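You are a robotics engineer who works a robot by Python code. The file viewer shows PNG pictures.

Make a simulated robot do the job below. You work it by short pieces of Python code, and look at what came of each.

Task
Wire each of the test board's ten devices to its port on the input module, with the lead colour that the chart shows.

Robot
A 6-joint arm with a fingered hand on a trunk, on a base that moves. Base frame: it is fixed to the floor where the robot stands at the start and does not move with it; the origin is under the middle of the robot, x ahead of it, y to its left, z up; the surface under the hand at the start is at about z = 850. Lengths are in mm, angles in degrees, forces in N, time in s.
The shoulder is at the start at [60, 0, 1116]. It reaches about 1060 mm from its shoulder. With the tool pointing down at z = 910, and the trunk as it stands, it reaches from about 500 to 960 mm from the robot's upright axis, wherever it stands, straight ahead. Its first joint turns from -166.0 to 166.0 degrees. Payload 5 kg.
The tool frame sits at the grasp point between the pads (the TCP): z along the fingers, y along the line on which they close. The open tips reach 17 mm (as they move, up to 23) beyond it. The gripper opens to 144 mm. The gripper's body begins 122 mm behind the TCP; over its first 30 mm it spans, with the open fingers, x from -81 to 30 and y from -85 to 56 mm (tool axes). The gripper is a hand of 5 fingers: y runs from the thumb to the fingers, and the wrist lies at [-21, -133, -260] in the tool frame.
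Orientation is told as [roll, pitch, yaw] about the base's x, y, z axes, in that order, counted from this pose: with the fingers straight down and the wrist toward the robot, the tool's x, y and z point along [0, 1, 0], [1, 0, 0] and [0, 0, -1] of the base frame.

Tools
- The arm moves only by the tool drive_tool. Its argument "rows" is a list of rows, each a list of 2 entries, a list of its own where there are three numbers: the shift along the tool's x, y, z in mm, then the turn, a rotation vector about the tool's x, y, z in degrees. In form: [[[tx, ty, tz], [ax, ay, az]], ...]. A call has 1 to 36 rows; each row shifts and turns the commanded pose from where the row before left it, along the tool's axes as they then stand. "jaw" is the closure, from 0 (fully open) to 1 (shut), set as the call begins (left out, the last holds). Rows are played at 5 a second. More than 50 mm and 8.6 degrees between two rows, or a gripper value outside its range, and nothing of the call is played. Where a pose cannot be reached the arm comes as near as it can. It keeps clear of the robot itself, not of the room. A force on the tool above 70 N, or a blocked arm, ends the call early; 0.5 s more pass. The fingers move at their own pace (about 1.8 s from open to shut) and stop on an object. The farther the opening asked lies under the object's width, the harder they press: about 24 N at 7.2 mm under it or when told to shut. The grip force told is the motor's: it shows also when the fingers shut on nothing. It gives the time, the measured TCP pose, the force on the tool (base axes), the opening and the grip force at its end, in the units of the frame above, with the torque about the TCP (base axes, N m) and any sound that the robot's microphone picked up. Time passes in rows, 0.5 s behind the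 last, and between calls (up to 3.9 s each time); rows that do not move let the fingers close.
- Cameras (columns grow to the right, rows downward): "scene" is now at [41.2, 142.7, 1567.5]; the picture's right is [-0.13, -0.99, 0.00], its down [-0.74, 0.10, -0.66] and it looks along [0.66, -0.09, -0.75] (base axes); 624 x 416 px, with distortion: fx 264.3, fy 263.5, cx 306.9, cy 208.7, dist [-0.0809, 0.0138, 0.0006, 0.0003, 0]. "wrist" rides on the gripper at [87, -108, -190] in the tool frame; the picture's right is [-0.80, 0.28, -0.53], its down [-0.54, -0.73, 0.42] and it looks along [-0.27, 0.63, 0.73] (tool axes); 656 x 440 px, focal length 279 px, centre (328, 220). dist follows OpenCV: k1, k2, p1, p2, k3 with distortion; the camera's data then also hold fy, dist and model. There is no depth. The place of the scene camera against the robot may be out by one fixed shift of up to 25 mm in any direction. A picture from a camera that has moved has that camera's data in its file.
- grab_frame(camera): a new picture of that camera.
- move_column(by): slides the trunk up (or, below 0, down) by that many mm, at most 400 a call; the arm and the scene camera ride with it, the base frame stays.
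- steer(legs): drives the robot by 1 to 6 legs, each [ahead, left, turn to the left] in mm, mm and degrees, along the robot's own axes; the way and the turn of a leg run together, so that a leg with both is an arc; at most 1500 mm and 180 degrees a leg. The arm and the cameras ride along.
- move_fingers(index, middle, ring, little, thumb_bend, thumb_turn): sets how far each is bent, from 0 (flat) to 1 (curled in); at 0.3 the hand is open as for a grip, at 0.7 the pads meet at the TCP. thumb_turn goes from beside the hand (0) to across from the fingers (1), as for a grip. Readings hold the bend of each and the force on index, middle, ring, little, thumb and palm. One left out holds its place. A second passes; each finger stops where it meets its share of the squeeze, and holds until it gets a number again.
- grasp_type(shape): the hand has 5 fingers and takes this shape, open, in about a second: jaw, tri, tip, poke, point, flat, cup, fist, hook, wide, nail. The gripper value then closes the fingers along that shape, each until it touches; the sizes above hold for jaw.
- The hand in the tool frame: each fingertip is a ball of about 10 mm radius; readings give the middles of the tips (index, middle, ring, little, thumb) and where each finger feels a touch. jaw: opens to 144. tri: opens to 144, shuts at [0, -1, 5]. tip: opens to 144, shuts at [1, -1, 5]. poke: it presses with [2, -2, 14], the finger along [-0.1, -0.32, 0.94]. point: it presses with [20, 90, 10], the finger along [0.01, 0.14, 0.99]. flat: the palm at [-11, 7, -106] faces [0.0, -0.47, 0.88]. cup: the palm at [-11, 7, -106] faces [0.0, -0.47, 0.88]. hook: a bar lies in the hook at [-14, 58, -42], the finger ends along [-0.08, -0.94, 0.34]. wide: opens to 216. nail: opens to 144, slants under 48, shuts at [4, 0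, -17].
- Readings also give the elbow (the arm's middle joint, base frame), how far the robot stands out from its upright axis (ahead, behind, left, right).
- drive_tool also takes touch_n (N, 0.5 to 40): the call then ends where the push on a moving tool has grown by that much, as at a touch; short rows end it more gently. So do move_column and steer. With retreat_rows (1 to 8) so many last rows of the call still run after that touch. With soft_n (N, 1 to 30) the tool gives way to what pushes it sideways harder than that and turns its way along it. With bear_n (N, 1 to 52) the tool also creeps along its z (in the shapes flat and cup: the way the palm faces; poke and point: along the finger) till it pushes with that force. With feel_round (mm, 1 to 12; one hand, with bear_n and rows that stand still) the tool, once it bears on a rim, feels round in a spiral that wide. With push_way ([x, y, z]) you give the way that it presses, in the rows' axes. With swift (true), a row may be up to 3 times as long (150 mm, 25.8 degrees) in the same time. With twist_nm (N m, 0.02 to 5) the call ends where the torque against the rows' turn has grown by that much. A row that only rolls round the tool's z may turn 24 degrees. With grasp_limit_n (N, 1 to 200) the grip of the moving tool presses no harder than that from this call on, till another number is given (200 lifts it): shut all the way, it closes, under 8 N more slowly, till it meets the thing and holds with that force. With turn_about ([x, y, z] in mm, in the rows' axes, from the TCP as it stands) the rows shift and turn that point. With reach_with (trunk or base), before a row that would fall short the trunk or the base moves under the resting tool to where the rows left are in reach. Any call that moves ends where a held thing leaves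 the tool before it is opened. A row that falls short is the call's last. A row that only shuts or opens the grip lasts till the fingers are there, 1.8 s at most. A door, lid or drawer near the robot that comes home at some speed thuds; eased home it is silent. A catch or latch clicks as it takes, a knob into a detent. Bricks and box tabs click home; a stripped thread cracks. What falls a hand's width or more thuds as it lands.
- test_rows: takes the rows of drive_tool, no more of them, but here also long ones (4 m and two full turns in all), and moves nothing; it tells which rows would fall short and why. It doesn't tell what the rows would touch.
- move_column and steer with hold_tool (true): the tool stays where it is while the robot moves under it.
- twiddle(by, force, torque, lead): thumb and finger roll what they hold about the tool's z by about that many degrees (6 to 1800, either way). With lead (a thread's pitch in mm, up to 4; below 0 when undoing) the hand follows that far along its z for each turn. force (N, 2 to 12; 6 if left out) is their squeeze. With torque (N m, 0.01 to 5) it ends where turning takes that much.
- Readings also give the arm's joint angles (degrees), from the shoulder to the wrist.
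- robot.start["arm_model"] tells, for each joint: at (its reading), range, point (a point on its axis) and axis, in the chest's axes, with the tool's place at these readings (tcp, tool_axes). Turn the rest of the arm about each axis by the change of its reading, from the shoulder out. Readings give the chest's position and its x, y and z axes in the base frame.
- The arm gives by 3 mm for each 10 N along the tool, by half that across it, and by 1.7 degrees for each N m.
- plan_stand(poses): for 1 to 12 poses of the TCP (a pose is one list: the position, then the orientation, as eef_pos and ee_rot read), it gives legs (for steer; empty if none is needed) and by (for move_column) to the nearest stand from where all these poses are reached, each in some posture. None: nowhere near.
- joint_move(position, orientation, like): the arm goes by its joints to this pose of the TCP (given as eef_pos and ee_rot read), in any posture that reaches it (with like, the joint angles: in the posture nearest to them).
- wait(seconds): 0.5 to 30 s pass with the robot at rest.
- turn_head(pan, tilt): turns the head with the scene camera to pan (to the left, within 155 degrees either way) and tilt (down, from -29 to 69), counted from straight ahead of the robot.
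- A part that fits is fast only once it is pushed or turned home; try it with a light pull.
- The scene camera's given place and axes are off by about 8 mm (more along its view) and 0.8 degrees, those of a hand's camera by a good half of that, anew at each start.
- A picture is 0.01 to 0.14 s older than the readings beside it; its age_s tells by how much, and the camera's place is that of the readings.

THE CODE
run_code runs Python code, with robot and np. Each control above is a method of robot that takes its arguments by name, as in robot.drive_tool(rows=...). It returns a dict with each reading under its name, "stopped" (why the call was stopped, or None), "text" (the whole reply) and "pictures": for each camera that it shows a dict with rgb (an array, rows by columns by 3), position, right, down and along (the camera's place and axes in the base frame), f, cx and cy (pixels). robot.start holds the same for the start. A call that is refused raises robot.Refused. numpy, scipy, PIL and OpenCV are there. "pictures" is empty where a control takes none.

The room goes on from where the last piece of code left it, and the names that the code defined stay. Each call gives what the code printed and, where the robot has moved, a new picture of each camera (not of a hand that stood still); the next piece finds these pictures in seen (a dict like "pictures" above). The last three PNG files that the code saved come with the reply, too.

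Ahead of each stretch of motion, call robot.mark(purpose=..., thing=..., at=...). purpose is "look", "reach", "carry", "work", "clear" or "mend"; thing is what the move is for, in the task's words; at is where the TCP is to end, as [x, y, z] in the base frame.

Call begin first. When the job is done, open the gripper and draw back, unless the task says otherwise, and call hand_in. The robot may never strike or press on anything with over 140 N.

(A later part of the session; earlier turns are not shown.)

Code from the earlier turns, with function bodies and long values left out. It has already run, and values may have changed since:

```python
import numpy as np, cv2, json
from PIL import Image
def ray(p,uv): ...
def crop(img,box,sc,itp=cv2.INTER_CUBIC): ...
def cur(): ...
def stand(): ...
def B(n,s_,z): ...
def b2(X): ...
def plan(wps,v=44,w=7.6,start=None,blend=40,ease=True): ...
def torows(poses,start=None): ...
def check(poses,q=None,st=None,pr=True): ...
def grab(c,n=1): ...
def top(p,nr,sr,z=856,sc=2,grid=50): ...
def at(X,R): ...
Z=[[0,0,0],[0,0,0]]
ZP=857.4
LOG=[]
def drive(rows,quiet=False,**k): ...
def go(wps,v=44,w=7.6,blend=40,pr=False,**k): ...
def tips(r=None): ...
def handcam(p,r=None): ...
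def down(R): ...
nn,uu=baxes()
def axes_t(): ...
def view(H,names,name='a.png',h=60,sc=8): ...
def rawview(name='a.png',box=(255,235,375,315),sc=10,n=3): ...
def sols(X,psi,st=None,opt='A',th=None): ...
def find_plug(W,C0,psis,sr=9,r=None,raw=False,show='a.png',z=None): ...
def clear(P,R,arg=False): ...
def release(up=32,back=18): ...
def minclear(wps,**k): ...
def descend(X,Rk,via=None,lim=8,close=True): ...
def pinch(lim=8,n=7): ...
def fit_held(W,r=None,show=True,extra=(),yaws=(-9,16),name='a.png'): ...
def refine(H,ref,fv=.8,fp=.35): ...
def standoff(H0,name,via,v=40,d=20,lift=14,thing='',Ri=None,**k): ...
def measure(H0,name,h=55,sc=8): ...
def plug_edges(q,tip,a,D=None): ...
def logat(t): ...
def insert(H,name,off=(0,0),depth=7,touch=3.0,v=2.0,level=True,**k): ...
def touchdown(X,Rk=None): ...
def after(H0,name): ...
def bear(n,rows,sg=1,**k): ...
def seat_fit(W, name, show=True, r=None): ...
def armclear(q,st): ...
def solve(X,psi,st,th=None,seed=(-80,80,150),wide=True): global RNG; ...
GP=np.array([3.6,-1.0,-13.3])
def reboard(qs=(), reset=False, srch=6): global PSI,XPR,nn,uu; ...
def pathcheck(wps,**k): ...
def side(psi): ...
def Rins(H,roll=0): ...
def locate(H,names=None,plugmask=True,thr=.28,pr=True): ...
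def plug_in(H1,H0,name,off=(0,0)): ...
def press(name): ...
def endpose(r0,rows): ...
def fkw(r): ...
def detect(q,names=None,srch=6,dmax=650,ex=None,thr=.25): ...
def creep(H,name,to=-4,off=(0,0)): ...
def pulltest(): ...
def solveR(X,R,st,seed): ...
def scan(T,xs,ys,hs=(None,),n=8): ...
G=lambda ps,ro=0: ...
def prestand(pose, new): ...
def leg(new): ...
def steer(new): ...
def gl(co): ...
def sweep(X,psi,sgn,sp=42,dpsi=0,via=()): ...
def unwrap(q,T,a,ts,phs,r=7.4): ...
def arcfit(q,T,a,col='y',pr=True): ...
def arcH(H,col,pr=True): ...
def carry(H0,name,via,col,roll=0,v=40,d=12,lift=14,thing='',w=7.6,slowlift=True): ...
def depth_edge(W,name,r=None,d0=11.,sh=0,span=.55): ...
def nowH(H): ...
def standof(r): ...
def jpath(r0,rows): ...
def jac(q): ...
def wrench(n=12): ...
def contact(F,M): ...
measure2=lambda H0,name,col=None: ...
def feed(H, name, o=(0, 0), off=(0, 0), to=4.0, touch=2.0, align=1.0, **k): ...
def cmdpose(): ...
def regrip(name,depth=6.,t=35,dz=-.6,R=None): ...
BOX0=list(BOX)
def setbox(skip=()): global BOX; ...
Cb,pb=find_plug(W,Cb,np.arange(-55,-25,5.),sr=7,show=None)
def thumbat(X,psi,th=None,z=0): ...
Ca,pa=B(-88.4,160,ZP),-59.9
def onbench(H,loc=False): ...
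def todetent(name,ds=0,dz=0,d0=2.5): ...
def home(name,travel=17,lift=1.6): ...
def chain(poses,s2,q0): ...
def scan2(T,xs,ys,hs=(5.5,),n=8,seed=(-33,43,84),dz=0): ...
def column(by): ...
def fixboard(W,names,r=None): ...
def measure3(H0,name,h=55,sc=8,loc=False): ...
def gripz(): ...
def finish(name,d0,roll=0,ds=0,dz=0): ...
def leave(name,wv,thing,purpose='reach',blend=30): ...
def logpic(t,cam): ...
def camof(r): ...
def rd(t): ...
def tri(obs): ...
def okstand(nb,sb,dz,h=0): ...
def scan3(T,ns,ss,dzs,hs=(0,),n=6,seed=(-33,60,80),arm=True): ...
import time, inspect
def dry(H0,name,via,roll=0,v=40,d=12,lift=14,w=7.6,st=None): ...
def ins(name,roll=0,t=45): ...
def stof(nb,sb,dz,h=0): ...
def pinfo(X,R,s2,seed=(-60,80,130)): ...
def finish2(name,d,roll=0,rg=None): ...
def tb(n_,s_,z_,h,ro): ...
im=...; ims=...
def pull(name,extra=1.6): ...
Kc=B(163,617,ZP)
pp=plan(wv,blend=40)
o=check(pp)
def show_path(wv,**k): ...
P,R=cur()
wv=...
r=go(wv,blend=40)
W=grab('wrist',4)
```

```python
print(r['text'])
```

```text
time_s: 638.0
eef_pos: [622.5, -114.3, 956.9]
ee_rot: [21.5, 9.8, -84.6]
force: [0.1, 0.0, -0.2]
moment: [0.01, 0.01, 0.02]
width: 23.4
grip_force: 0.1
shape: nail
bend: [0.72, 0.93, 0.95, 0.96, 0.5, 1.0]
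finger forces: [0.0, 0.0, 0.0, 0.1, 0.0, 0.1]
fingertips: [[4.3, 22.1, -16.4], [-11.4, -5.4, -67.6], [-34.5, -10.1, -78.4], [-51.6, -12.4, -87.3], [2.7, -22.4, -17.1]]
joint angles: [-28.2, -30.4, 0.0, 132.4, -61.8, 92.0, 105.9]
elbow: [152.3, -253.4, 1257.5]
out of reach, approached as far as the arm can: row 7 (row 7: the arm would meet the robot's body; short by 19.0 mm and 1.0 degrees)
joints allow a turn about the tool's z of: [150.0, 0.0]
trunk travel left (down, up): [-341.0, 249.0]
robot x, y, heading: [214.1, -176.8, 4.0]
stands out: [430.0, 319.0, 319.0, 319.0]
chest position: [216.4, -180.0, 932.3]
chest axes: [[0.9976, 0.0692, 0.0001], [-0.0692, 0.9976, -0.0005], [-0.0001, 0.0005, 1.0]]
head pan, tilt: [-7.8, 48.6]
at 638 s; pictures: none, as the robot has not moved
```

```python
def trial(wv,**k):
    pp=plan(wv,**k);o=check(pp);print('clear',[int(min(clear(*p),armclear(x[0],stand()))) for p,x in zip(pp,o)],'dq',[int(x[3]) for x in o])
    t=robot.test_rows(rows=torows(pp)[:36]);print(t['text'][:400]);return t
wv=[at(B(-195,520,945),G(12,14)),at(B(-160,620,940),G(36,14)),at(B(-70,695,945),G(68,12)),at(B(60,690,935),G(98,5)),at(Kc+[0,0,48]+uu*8,G(106,0))]
t=trial(wv,blend=40)
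```

```text
n 17 end q [22.0, 51.0, 45.0, 18.0, 78.0, -59.0] max err 0.0001 min sv 0.19 max dq 19.9 qmin [-22.0, -30.0, 45.0, -58.0, 47.0, -59.0] qmax [32.0, 51.0, 133.0, 18.0, 85.0, 103.0]
clear [173, 148, 133, 131, 135, 137, 138, 143, 146, 137, 122, 112, 106, 95, 70, 49, 41] dq [7, 12, 14, 17, 19, 18, 16, 14, 12, 10, 8, 7, 9, 9, 6, 8, 4]
would fall short: row 1, 2, 3, 4, 5, 6, 7, 8, 9, 10, 11, 12, 13, 14, 15, 16, 17 (row 1: the arm would meet the robot's body; short by 21.0 mm and 2.0 degrees; another posture of the arm reaches the last pose; with reach_with the robot looks for a place from which the rows are in reach)
fingertips at the last pose, as now bent (base frame): [[1075.0, -238.0, 907.0], [1058.0, -278.0, 948.0], [1060.0
at 638 s; pictures: scene, wrist
```

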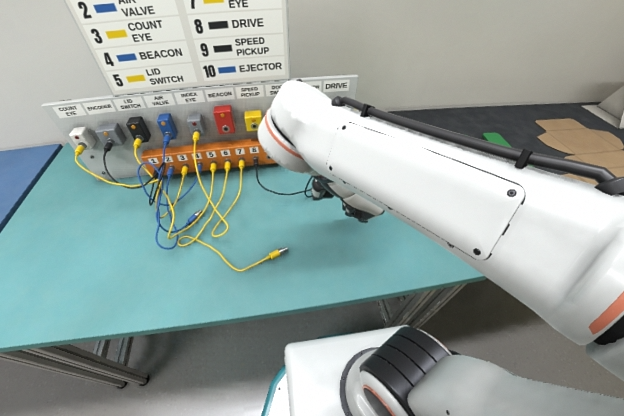

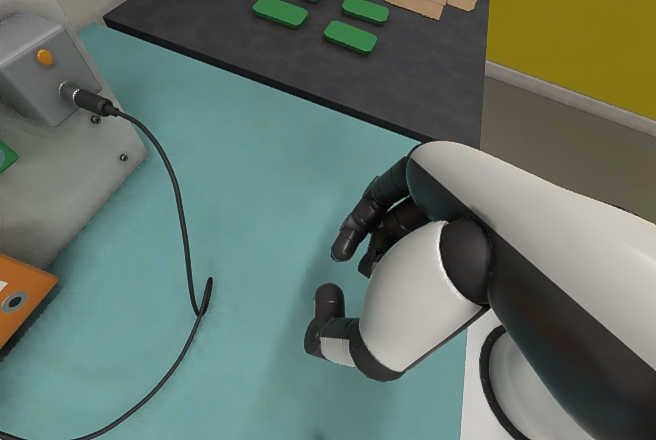

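```python
for z,n_ in[(905,-185),(890,-180)]:
    wv=[at(B(-205,465,z+10),G(5,12)),at(B(n_,540,z),G(14,14)),at(B(-140,630,z),G(36,14)),at(B(-60,695,z+15),G(68,12)),at(B(60,690,925),G(98,5)),at(Kc+[0,0,48]+uu*8,G(106,0))]
    t=trial(wv,blend=40)
```

```text
n 18 end q [22.0, 51.0, 45.0, 18.0, 78.0, -59.0] max err 0.0002 min sv 0.19 max dq 20.9 qmin [-26.0, -28.0, 45.0, -59.0, 41.0, -59.0] qmax [32.0, 51.0, 136.0, 18.0, 87.0, 111.0]
clear [178, 162, 151, 137, 130, 131, 135, 138, 145, 141, 133, 121, 112, 106, 96, 70, 49, 41] dq [5, 10, 11, 15, 18, 20, 19, 16, 14, 12, 10, 8, 7, 8, 10, 7, 8, 4]
every row is in reach
fingertips at the last pose, as now bent (base frame): [[1075.0, -238.0, 907.0], [1058.0, -278.0, 948.0], [1060.0, -304.0, 950.0], [1063.0, -323.0, 952.0], [1032.0, -252.0, 907.0]]
n 19 end q [22.0, 51.0, 45.0, 18.0, 78.0, -59.0] max err 0.0002 min sv 0.19 max dq 20.9 qmin [-27.0, -28.0, 45.0, -60.0, 38.0, -59.0] qmax [32.0, 51.0, 137.0, 18.0, 87.0, 113.0]
clear [180, 171, 156, 141, 131, 130, 134, 138, 142, 143, 139, 131, 118, 111, 105, 94, 69, 49, 41] dq [5, 9, 11, 12, 17, 19, 20, 18, 15, 13, 11, 9, 8, 7, 9, 9, 7, 8, 4]
every row is in reach
fingertips at the last pose, as now bent (base frame): [[1074.0, -239.0, 907.0], [1058.0, -279.0, 948.0], [1060.0, -305.0, 950.0], [1063.0, -323.0, 952.0], [1032.0, -252.0, 907.0]]
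at 638 s; pictures: scene, wrist
```

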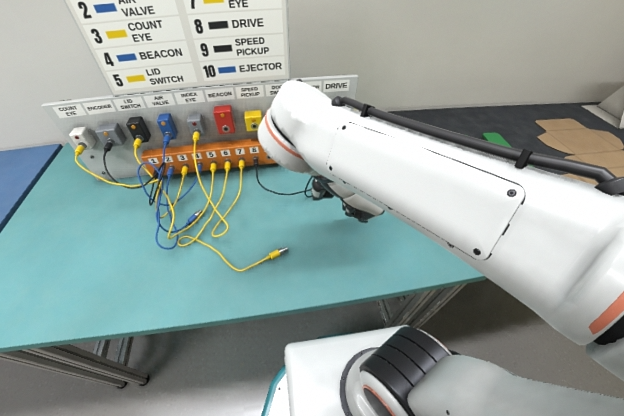

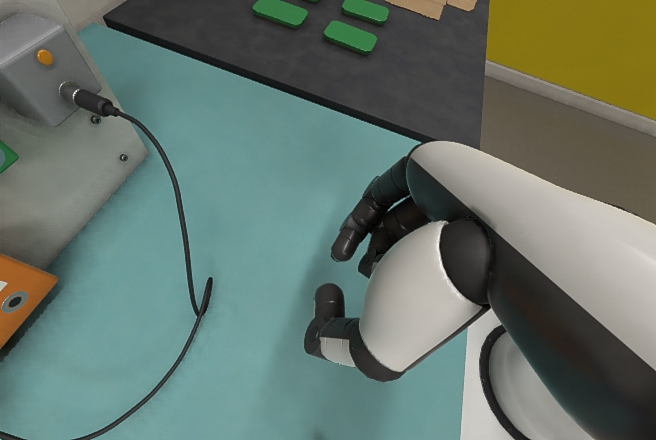

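```python
z,n_=905,-185
wv=[at(B(-205,465,z+10),G(5,12)),at(B(n_,540,z),G(14,14)),at(B(-140,630,z),G(36,14)),at(B(-60,695,z+15),G(68,12)),at(B(60,690,925),G(98,5)),at(Kc+[0,0,48]+uu*8,G(106,0))]
robot.mark(purpose='reach',thing='black lead behind the board',at=wv[-1][0].tolist())
r=go(wv,blend=40,w=6.8);tips()
W=grab('wrist',4);S=grab('scene',3)
Image.fromarray(top(handcam(W)[0],(20,310),(200,720),z=854,sc=2.6,grid=50)).save('c.png')
Image.fromarray(cv2.resize(W['rgb'],None,fx=2,fy=2,interpolation=cv2.INTER_CUBIC)).save('b.png')
```

```text
t 642.6 rot [21.9, 0.4, 15.9] F [0.2, 0.5, 0.2] Fm None M [0.0, 0.01, 0.02] w 23.4 g 0.0 ff [0.0, 0.1] stop  []
TCP [168.45 625.96 890.3 ] tipsB [190.68 623.98 906.97] [147.25 633.85 907.33] touch [] B
at 643 s; pictures: scene, wrist, c.png, b.png
```

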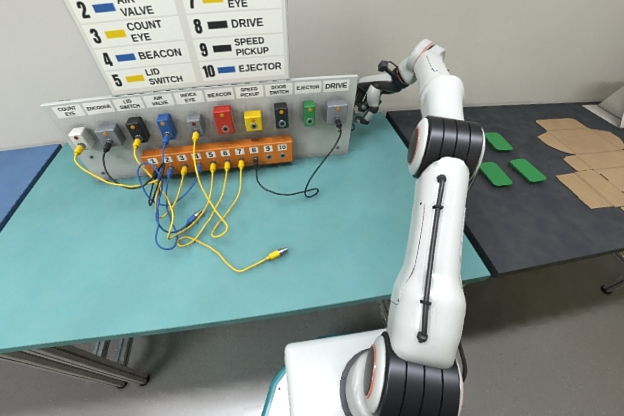

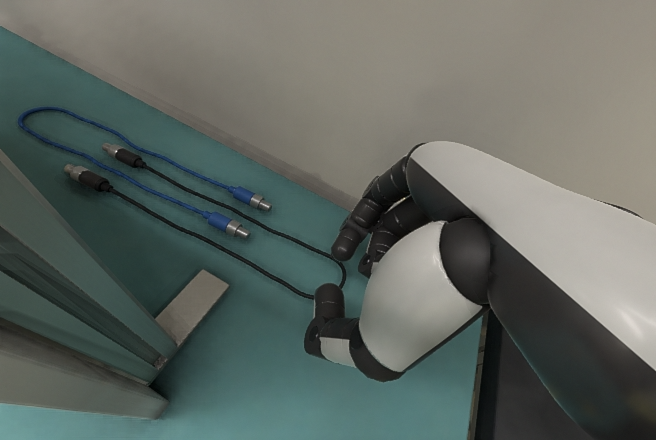

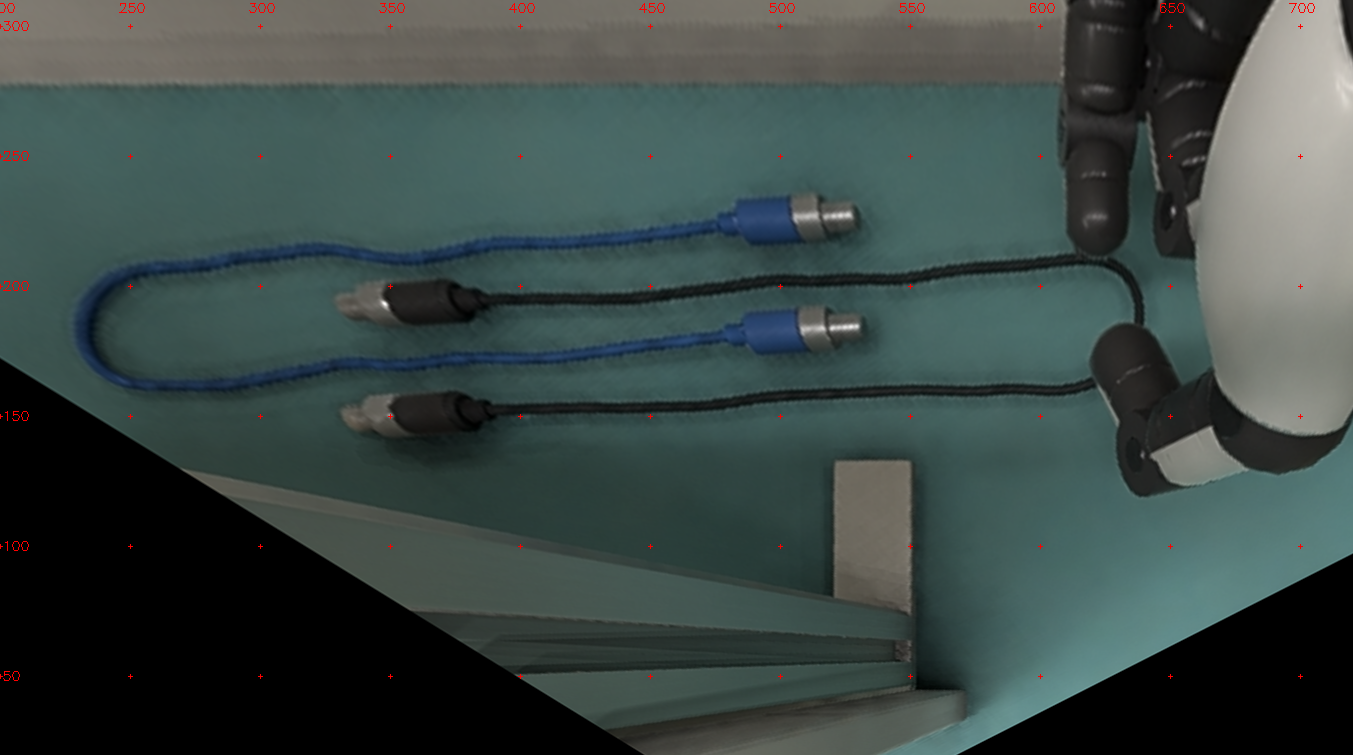

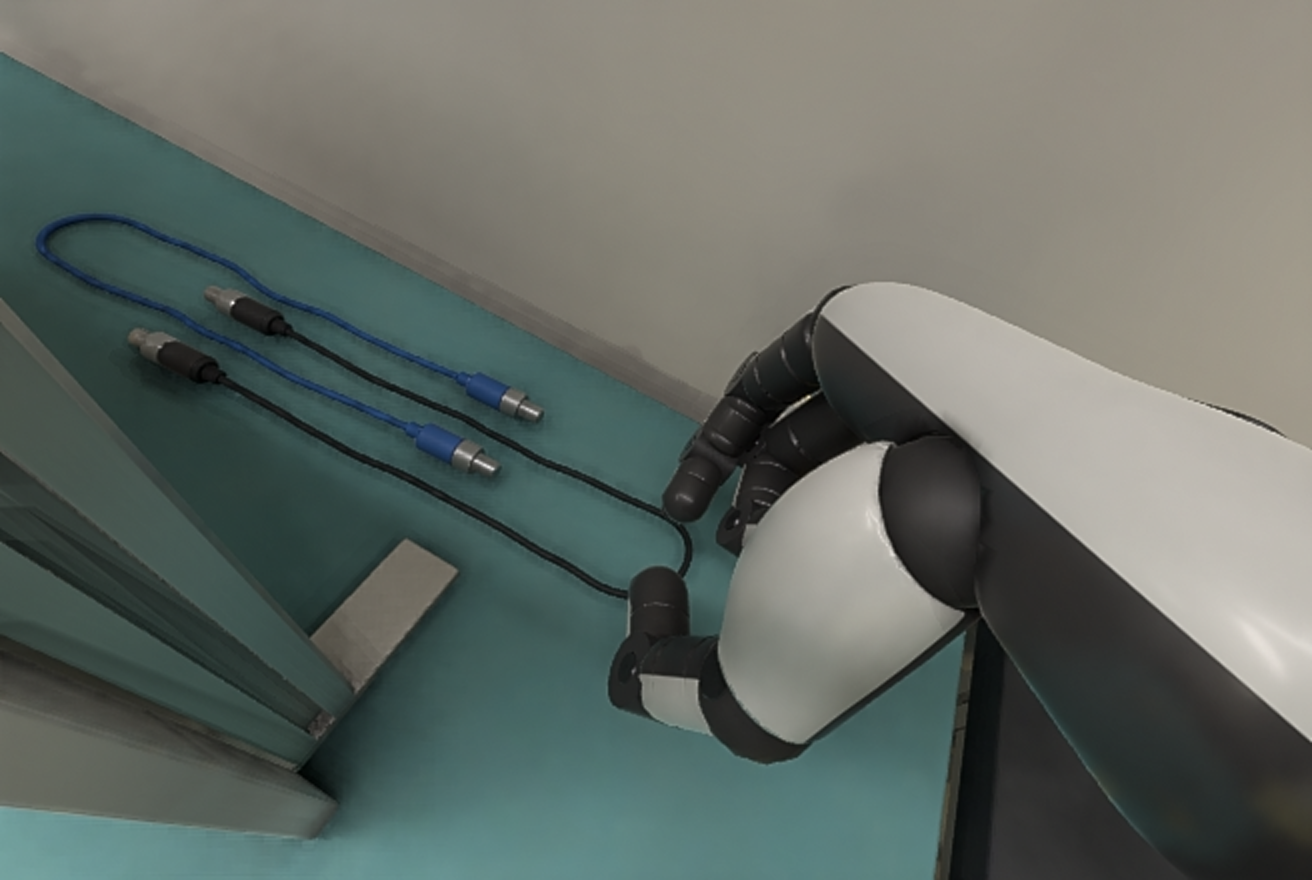

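```python
BOX0[2]=((45,519,850),(78,553,1102));BOX0[-1]=((45,519,850),(134,553,856));setbox()
# neighbour bench corner from two earlier wrist pictures
pa,ra=logpic(528.9,'wrist');pb,rb=logpic(560.4,'wrist') if False else logpic(564.9,'wrist')
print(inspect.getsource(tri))
ims=[crop(pa['rgb'],(310,85,370,125),10),crop(pb['rgb'],(130,95,190,135),10)];Image.fromarray(np.hstack(ims)).save('a.png')
def tract(path,p0,L,ds=2):
    pts=np.array(path,float);d=np.r_[0,np.cumsum(np.linalg.norm(np.diff(pts,axis=0),axis=1))];t=np.arange(0,d[-1],ds);F=np.c_[np.interp(t,d,pts[:,0]),np.interp(t,d,pts[:,1])];p=np.array(p0,float);out=[]
    for f in F:
        v=p-f;k=np.linalg.norm(v)
        if k>L: p=f+v*L/k
        out.append(p.copy())
    return F,np.array(out)
path=[(162,612),(180,700),(185,790),(120,810),(-150,790),(-410,730)]
im=np.full((760,640,3),255,np.uint8);px=lambda p:(int(p[1]-250),int(310-p[0]))
for a,b in BOX0[:-2]+BOX0[-1:]: cv2.rectangle(im,px(a),px(b),(120,120,120),1)
cv2.rectangle(im,px((278,0)),px((-440,770)),(0,150,150),1)
for p0,L,c in[((152,365),247,(255,0,0)),((194,362),339,(0,0,255))]:
    F,O=tract(path,p0,L)
    for f,o in zip(F,O): cv2.circle(im,px(o),1,c,-1);cv2.circle(im,px(f),1,(0,0,0),-1)
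    for f,o in list(zip(F,O))[::60]: cv2.line(im,px(f),px(o),c,1)
    print(O[-1],np.degrees(np.arctan2(-(O[-1]-F[-1])[1],(O[-1]-F[-1])[0])))
Image.fromarray(im).save('b.png')
```

```text
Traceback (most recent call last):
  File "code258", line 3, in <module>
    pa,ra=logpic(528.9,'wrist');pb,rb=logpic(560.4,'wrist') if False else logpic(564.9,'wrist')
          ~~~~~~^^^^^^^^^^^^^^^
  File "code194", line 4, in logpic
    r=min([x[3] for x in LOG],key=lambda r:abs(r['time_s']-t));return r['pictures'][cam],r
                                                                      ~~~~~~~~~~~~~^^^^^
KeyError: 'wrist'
at 643 s; pictures: none, as the robot has not moved
```

```python
rr=lambda t:min([x[3] for x in LOG],key=lambda r:abs(r['time_s']-t))
def tri2(obs):
    A=np.zeros((3,3));b=np.zeros(3)
    for t,uv in obs:
        o,v=ray(camof(rr(t)),uv);v=v/np.linalg.norm(v);M=np.eye(3)-np.outer(v,v);A+=M;b+=M@o
    return b2(np.linalg.solve(A,b))
print('mine',tri2([(528.9,(346,106)),(564.9,(172,115)),(532.0,(348,83)),(568.2,(49,143))]))
print('neigh',tri2([(528.9,(333,99)),(564.9,(151,111)),(532.0,(333,76)),(568.2,(17,148))]))
def tract(path,p0,L,ds=2):
    pts=np.array(path,float);d=np.r_[0,np.cumsum(np.linalg.norm(np.diff(pts,axis=0),axis=1))];t=np.arange(0,d[-1],ds);F=np.c_[np.interp(t,d,pts[:,0]),np.interp(t,d,pts[:,1])];p=np.array(p0,float);out=[]
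    for f in F:
        v=p-f;k=np.linalg.norm(v)
        if k>L: p=f+v*L/k
        out.append(p.copy())
    return F,np.array(out)
def simdrag(path,ends):
    im=np.full((760,640,3),255,np.uint8);px=lambda p:(int(p[1]-250),int(310-p[0]))
    for a,b in BOX0[:-2]+BOX0[-1:]: cv2.rectangle(im,px(a),px(b),(120,120,120),1)
    cv2.rectangle(im,px((278,0)),px((-440,770)),(0,150,150),1)
    for (p0,L),c in zip(ends,[(255,0,0),(0,0,255)]):
        F,O=tract(path,p0,L)
        for f,o in zip(F,O): cv2.circle(im,px(o),1,c,-1);cv2.circle(im,px(f),1,(0,0,0),-1)
        for f,o in list(zip(F,O))[::60]: cv2.line(im,px(f),px(o),c,1)
        print(O[-1],np.degrees(np.arctan2(-(O[-1]-F[-1])[1],(O[-1]-F[-1])[0])))
    Image.fromarray(im).save('b.png')
simdrag([(162,612),(180,700),(185,790),(120,810),(-150,790),(-410,730)],[((152,365),247),((194,362),339)])
```

```text
mine [-438.98  779.27  844.9 ]
neigh [-440.03  802.18  845.72]
[-161.67  721.16] 2.13150705866973
[-77.12 658.85] 12.174751177272148
at 643 s; pictures: b.png
```

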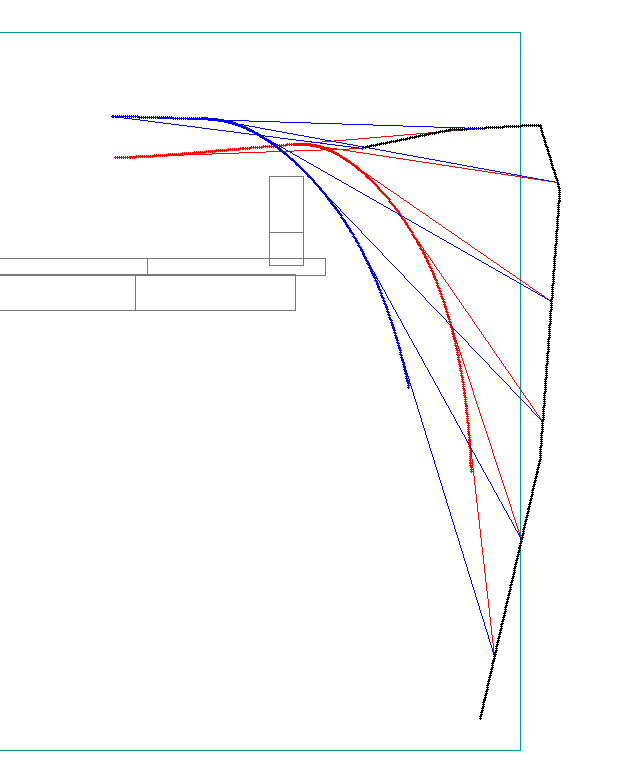

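```python
Kc=B(162,612,ZP);Rk=G(104,0);print(pinfo(Kc,Rk,stand(),seed=(20,70,-60)))
robot.mark(purpose='reach',thing='black lead behind the board',at=at(Kc,Rk)[0].tolist())
descend(Kc,Rk,via=[at(Kc+[0,0,22]+uu*2,Rk)],close=False)
r=pinch(8,7)
W=grab('wrist',3);Image.fromarray(crop(W['rgb'],(260,200,400,330),7)).save('a.png')
P,R=cur();z0=(P+R@GP)[2]+1.8
wps=[at(B(185,690,z0),G(88)),at(B(205,760,z0),G(76)),at(B(150,768,z0),G(78)),at(B(-150,762,z0),G(100)),at(B(-405,735,z0),G(122))]
t=trial(wps,v=22,w=5,blend=25)
```

```text
[21, 48, 56, 23, 68, -59] e 0.000 sv 0.23 arm 96 hand 25
t 646.0 rot [22.0, -0.2, 13.9] F [0.9, -0.4, 2.1] Fm None M [0.0, 0.0, 0.01] w 23.9 g 0.1 ff [0.0, 0.6] stop stopped in row 5: the force on the tool changed by as much as was aske []
TCP [162.79 610.26 844.9 ] tipsB [184.91 609.12 861.79] [140.42 617.26 862.78] touch [[-1.7, -13.8, -7.0]] B [149.75 616.47 850.71]
t 648.9 rot [22.1, -0.2, 13.9] F [0.2, 0.9, 1.3] Fm [-0.84, -0.09, 3.34] M [0.0, -0.01, 0.0] w 0.0 g 7.9 ff [0.1, 2.0] stop  []
TCP [163.21 610.1  845.5 ] tipsB [170.43 610.77 861.23] [153.19 615.89 863.06] touch [[-1.7, -3.4, -6.9]] B [160.44 614.73 851.24]
n 36 end q [72.0, 5.0, 119.0, 1.0, 102.0, -136.0] max err 0.0 min sv 0.19 max dq 6.3 qmin [21.0, 5.0, 45.0, 1.0, 54.0, -136.0] qmax [72.0, 54.0, 119.0, 32.0, 102.0, -33.0]
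clear [32, 39, 35, 30, 26, 22, 20, 34, 55, 76, 97, 118, 124, 124, 124, 124, 124, 124, 124, 124, 124, 124, 124, 124, 124, 124, 124, 124, 124, 124, 124, 124, 124, 124, 124, 124] dq [2, 3, 4, 4, 4, 3, 3, 4, 6, 5, 4, 4, 4, 4, 4, 3, 3, 3, 3, 3, 3, 3, 3, 3, 3, 3, 3, 3, 3, 3, 3, 3, 3, 3, 3, 1]
every row is in reach
fingertips at the last pose, as now bent (base frame): [[499.0, -404.0, 858.0], [512.0, -444.0, 915.0], [523.0, -467.0, 915.0], [531.0, -483.0, 916.0], [486.0, -415.0, 860.0]]
at 652 s; pictures: scene, wrist, a.png
```

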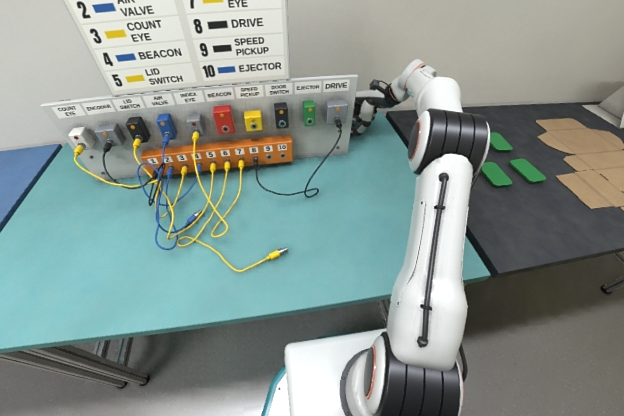

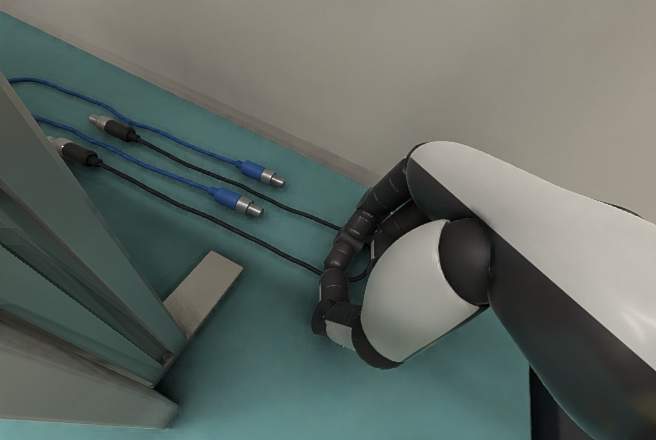

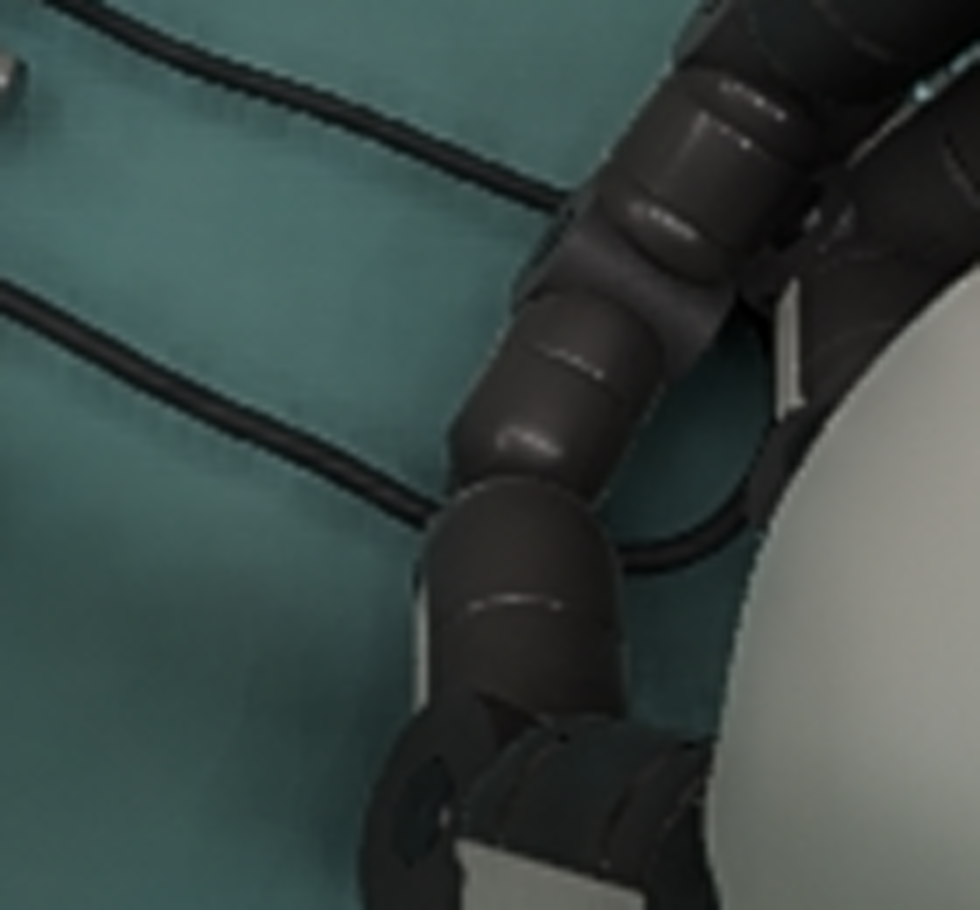

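```python
P,R=cur();z0=(P+R@GP)[2]+.3
wps=[at(B(185,690,z0),G(88)),at(B(205,752,z0),G(76)),at(B(150,758,z0),G(78)),at(B(60,757,z0-.3),G(85))]
robot.mark(purpose='carry',thing='black lead, out from behind the board',at=at(B(-405,735,z0),G(122))[0].tolist())
r=go(wps,v=20,w=5,blend=22,bear_n=1.5,push_way=down(R));tips()
W=grab('wrist',3)
Image.fromarray(top(handcam(W)[0],(-20,310),(300,820),z=854,sc=2.4,grid=50)).save('c.png')
```

```text
t 656.1 rot [21.7, -0.1, -4.8] F [-1.5, 0.7, 2.9] Fm None M [-0.04, 0.02, 0.03] w 0.0 g 7.7 ff [0.0, 2.3] stop  []
TCP [ 62.13 756.42 846.7 ] tipsB [ 68.81 759.26 862.43] [ 51.38 757.86 863.66] touch [[-1.5, -0.6, -6.0]] B [ 60.89 759.87 851.72]
at 658 s; pictures: scene, wrist, c.png
```

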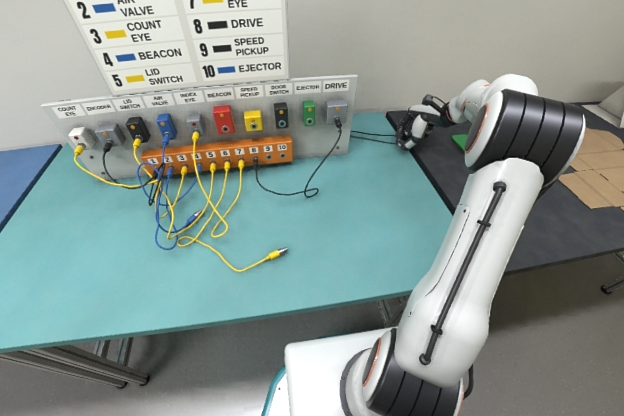

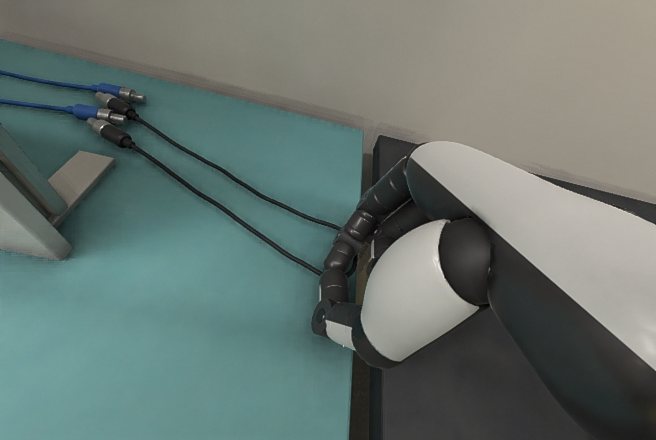

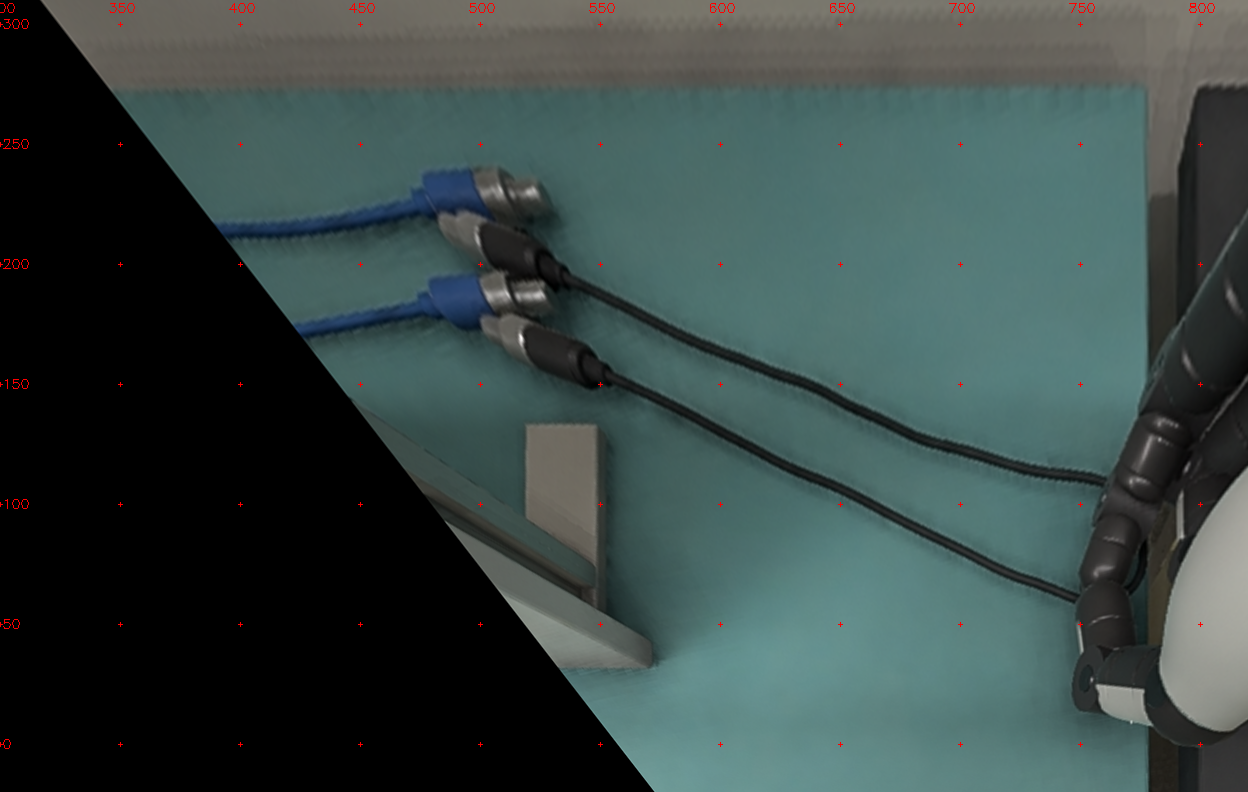

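```python
P,R=cur();z0=(P+R@GP)[2]
wps=[at(B(-150,750,z0-.8),G(84)),at(B(-400,722,z0-1.6),G(88))]
t=trial(wps,v=26,w=5,blend=25)
if 'every row' in t['text']:
    r=go(wps,v=26,w=5,blend=22,bear_n=1.5,push_way=down(R));tips()
    W=grab('wrist',3);S=grab('scene',3)
    Image.fromarray(top(handcam(W)[0],(-450,50),(450,850),z=856,sc=2,grid=50)).save('c.png')
    Image.fromarray(top(S,(-450,250),(250,850),z=856,sc=1.6,grid=50)).save('b.png')
```

```text
n 19 end q [80.0, -9.0, 135.0, 21.0, 83.0, -112.0] max err 0.0 min sv 0.3 max dq 5.3 qmin [35.0, -9.0, 82.0, 21.0, 55.0, -112.0] qmax [80.0, 32.0, 135.0, 38.0, 83.0, -60.0]
clear [124, 124, 124, 123, 123, 123, 123, 123, 123, 123, 123, 123, 122, 122, 122, 122, 124, 129, 133] dq [2, 5, 4, 4, 4, 4, 3, 3, 3, 3, 2, 2, 3, 3, 3, 3, 3, 3, 1]
every row is in reach
fingertips at the last pose, as now bent (base frame): [[504.0, -392.0, 857.0], [492.0, -433.0, 913.0], [488.0, -458.0, 914.0], [485.0, -477.0, 914.0], [487.0, -394.0, 858.0]]
t 666.9 rot [22.1, -0.3, -2.2] F [1.5, 0.1, 3.1] Fm None M [0.04, 0.03, 0.03] w 0.0 g 6.5 ff [0.1, 2.1] stop  []
TCP [-399.07  718.77  845.5 ] tipsB [-392.15  719.96  861.62] [-409.49  719.79  863.26] touch [[-1.4, -1.4, -6.1]] B [-400.96  722.15  850.62]
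at 670 s; pictures: scene, wrist, c.png, b.png
```

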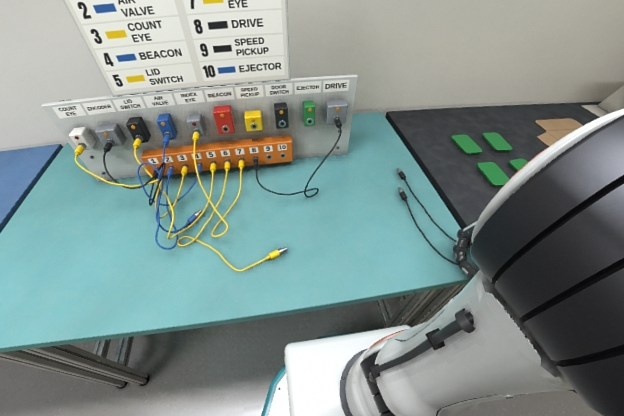

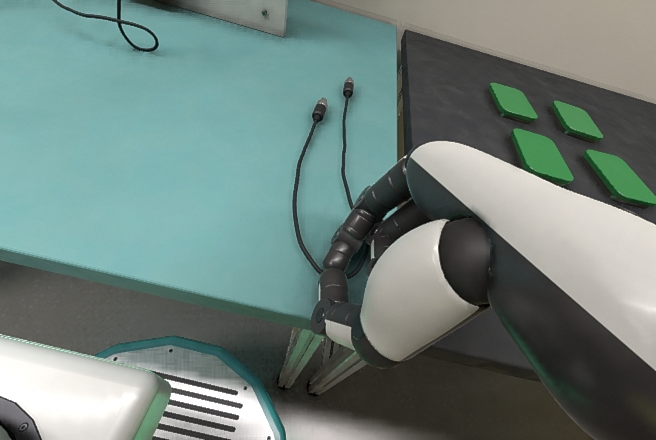

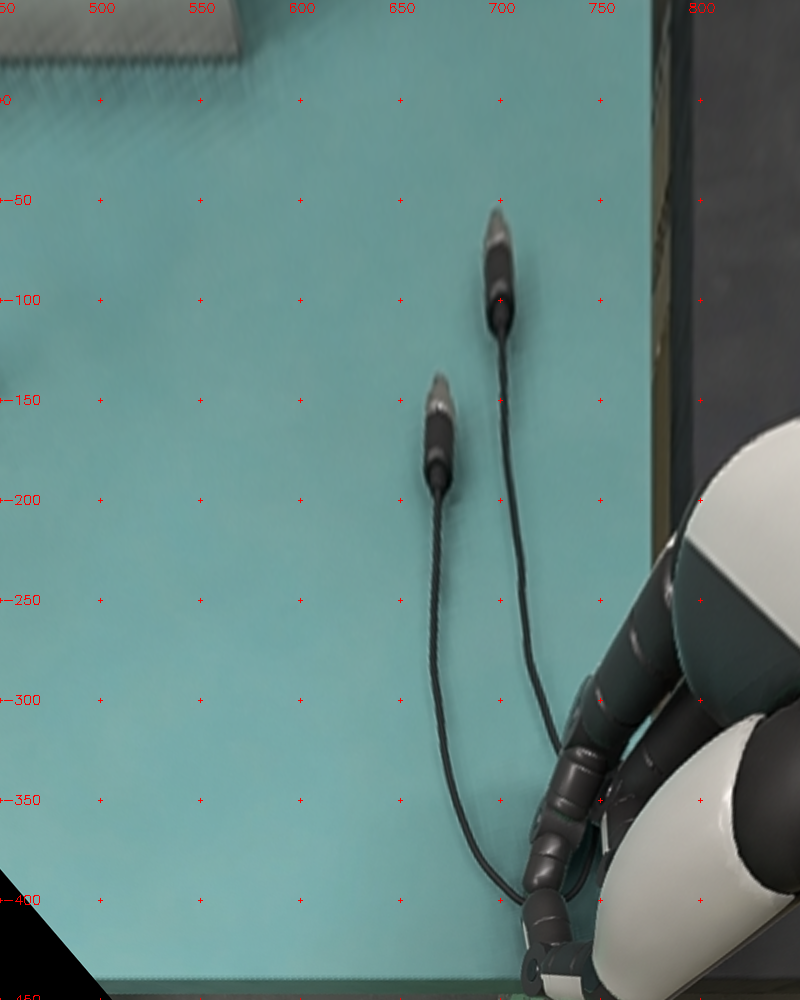

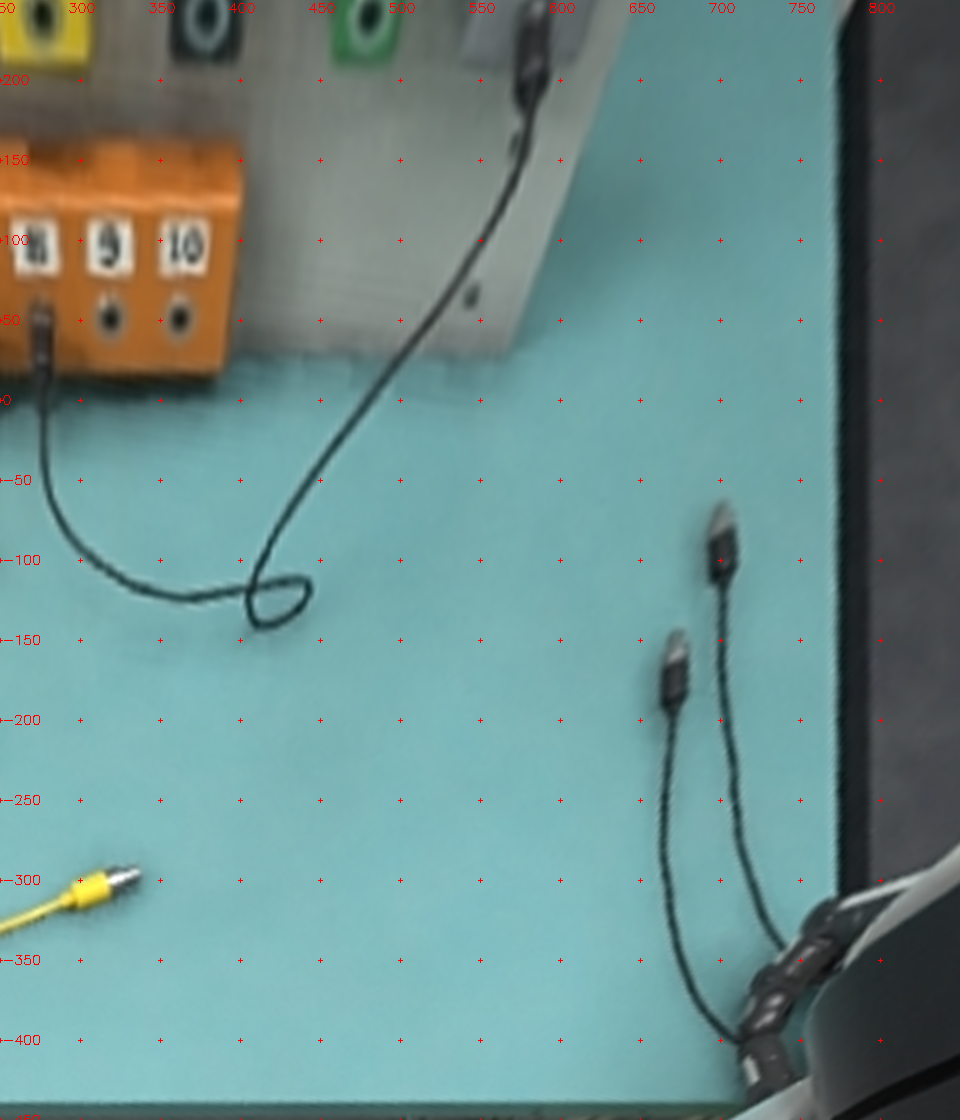

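```python
K3a=B(-174,669,ZP);s0=stand()
for dz in(0,40,85):
    s2=(s0[0],s0[1],s0[2],s0[3]+dz);print(dz)
    for nm,X,R_ in[('K3a',K3a,G(0)),('hover',K3a+[0,0,40],G(0,4)),('mid',B(-190,520,930),G(2,14)),('mid',B(-150,400,950),G(2,18)),('p9',*ins('p9',18)),('d7',*ins('d7')),('K3b',B(-150,670,ZP),G(-55))]: print('  ',nm,pinfo(X,R_,s2,seed=(-40,60,70)))
P,R=cur()
wv=[(P+[0,0,28],R),at(B(-300,725,905),G(62,14)),at(B(-200,690,905),G(24,14)),at(K3a+[0,0,38],G(1,4))]
t=trial(wv,blend=30,w=6.5)
```

```text
0
   K3a [6, -11, 137, -70, 53, 119] e 0.000 sv 0.32 arm 121 hand 102
   hover [9, -15, 133, -60, 56, 105] e 0.000 sv 0.32 arm 167 hand 134
   mid [-10, -22, 132, -52, 72, 105] e 0.000 sv 0.37 arm 204 hand 135
   mid [-25, -12, 119, -51, 80, 115] e 0.000 sv 0.42 arm 203 hand 110
   p9 [-29, 11, 103, -51, 76, 122] e 0.000 sv 0.37 arm 88 hand 6
   d7 [-38, 18, 83, -77, 110, 105] e 0.000 sv 0.31 arm 118 hand 34
   K3b [1, 17, 105, -67, 102, 136] e 0.000 sv 0.38 arm 15 hand 20
40
   K3a [6, -6, 140, -74, 49, 128] e 0.000 sv 0.29 arm 121 hand 102
   hover [9, -12, 136, -63, 50, 114] e 0.000 sv 0.30 arm 167 hand 134
   mid [-10, -20, 136, -51, 65, 111] e 0.000 sv 0.35 arm 204 hand 135
   mid [-25, -10, 124, -50, 74, 120] e 0.000 sv 0.42 arm 203 hand 110
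   p9 [-29, 13, 106, -51, 70, 127] e 0.000 sv 0.37 arm 88 hand 6
   d7 [-38, 19, 87, -74, 105, 111] e 0.000 sv 0.32 arm 118 hand 34
   K3b [1, 20, 107, -65, 97, 141] e 0.000 sv 0.39 arm 15 hand 20
85
   K3a [6, 0, 141, -82, 45, 141] e 0.000 sv 0.26 arm 121 hand 102
   hover [9, -7, 139, -68, 45, 125] e 0.000 sv 0.27 arm 167 hand 134
   mid [-10, -16, 140, -53, 58, 119] e 0.000 sv 0.33 arm 204 hand 135
   mid [-25, -7, 128, -50, 67, 126] e 0.000 sv 0.40 arm 203 hand 110
   p9 [-29, 17, 108, -51, 64, 133] e 0.000 sv 0.37 arm 88 hand 6
   d7 [-38, 20, 91, -72, 99, 118] e 0.000 sv 0.34 arm 118 hand 34
   K3b [1, 24, 109, -63, 91, 147] e 0.000 sv 0.39 arm 15 hand 20
n 16 end q [9.0, -15.0, 134.0, -59.0, 54.0, 105.0] max err 0.0002 min sv 0.23 max dq 19.6 qmin [9.0, -19.0, 129.0, -59.0, 41.0, -110.0] qmax [80.0, -11.0, 134.0, 21.0, 86.0, 105.0]
clear [155, 161, 166, 173, 181, 185, 185, 185, 185, 185, 185, 183, 179, 160, 141, 133] dq [2, 12, 12, 13, 13, 12, 12, 13, 15, 16, 18, 19, 19, 17, 14, 5]
every row is in reach
fingertips at the last pose, as now bent (base frame): [[718.0, -328.0, 895.0], [676.0, -323.0, 952.0], [651.0, -321.0, 953.0], [632.0, -319.0, 954.0], [715.0, -311.0, 898.0]]
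at 675 s; pictures: scene, wrist
```

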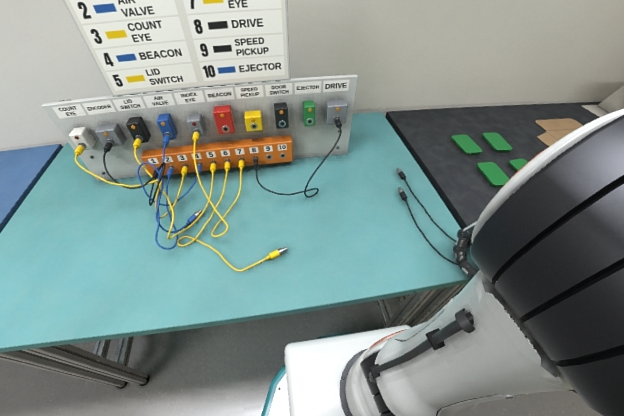

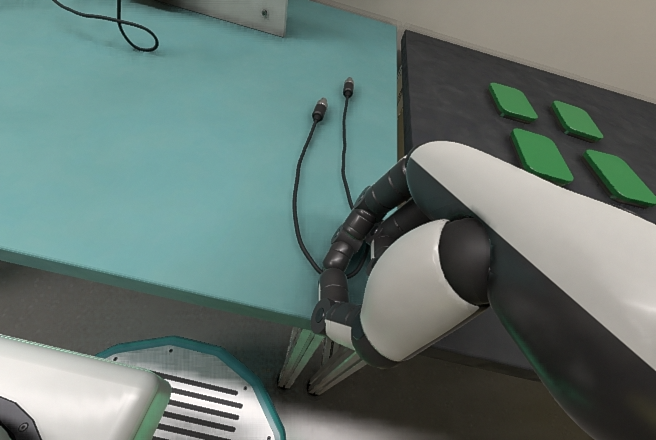

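```python
robot.mark(purpose='clear',thing='black cord',at=(P+[0,0,28]).tolist())
drive([Z,Z],jaw=0.835,quiet=True);P,R=cur()
wv=[(P+[0,0,28],R),at(B(-300,725,905),G(62,14)),at(B(-200,690,905),G(24,14)),at(K3a+[0,0,36],G(1,4))]
robot.mark(purpose='reach',thing='black lead for port 9',at=wv[-1][0].tolist())
r=go(wv,blend=30,w=6.2);tips()
W=grab('wrist',3);C,ps=find_plug(W,K3a,np.arange(-15,24,3.),sr=13)
Image.fromarray(top(handcam(W)[0],(-260,-40),(590,790),sc=4,grid=20)).save('c.png')
```

```text
t 681.7 rot [22.2, 4.0, -88.9] F [0.5, -0.3, -0.5] Fm None M [0.0, 0.0, 0.0] w 23.7 g 0.1 ff [0.0, 0.1] stop  []
TCP [-172.9   667.43  878.3 ] tipsB [-177.43  689.88  892.22] [-175.16  646.32  897.9 ] touch [] B
plug [-167.7   682.01  857.4 ] psi -11.1 score 0.35
at 682 s; pictures: scene, wrist, a.png, c.png
```

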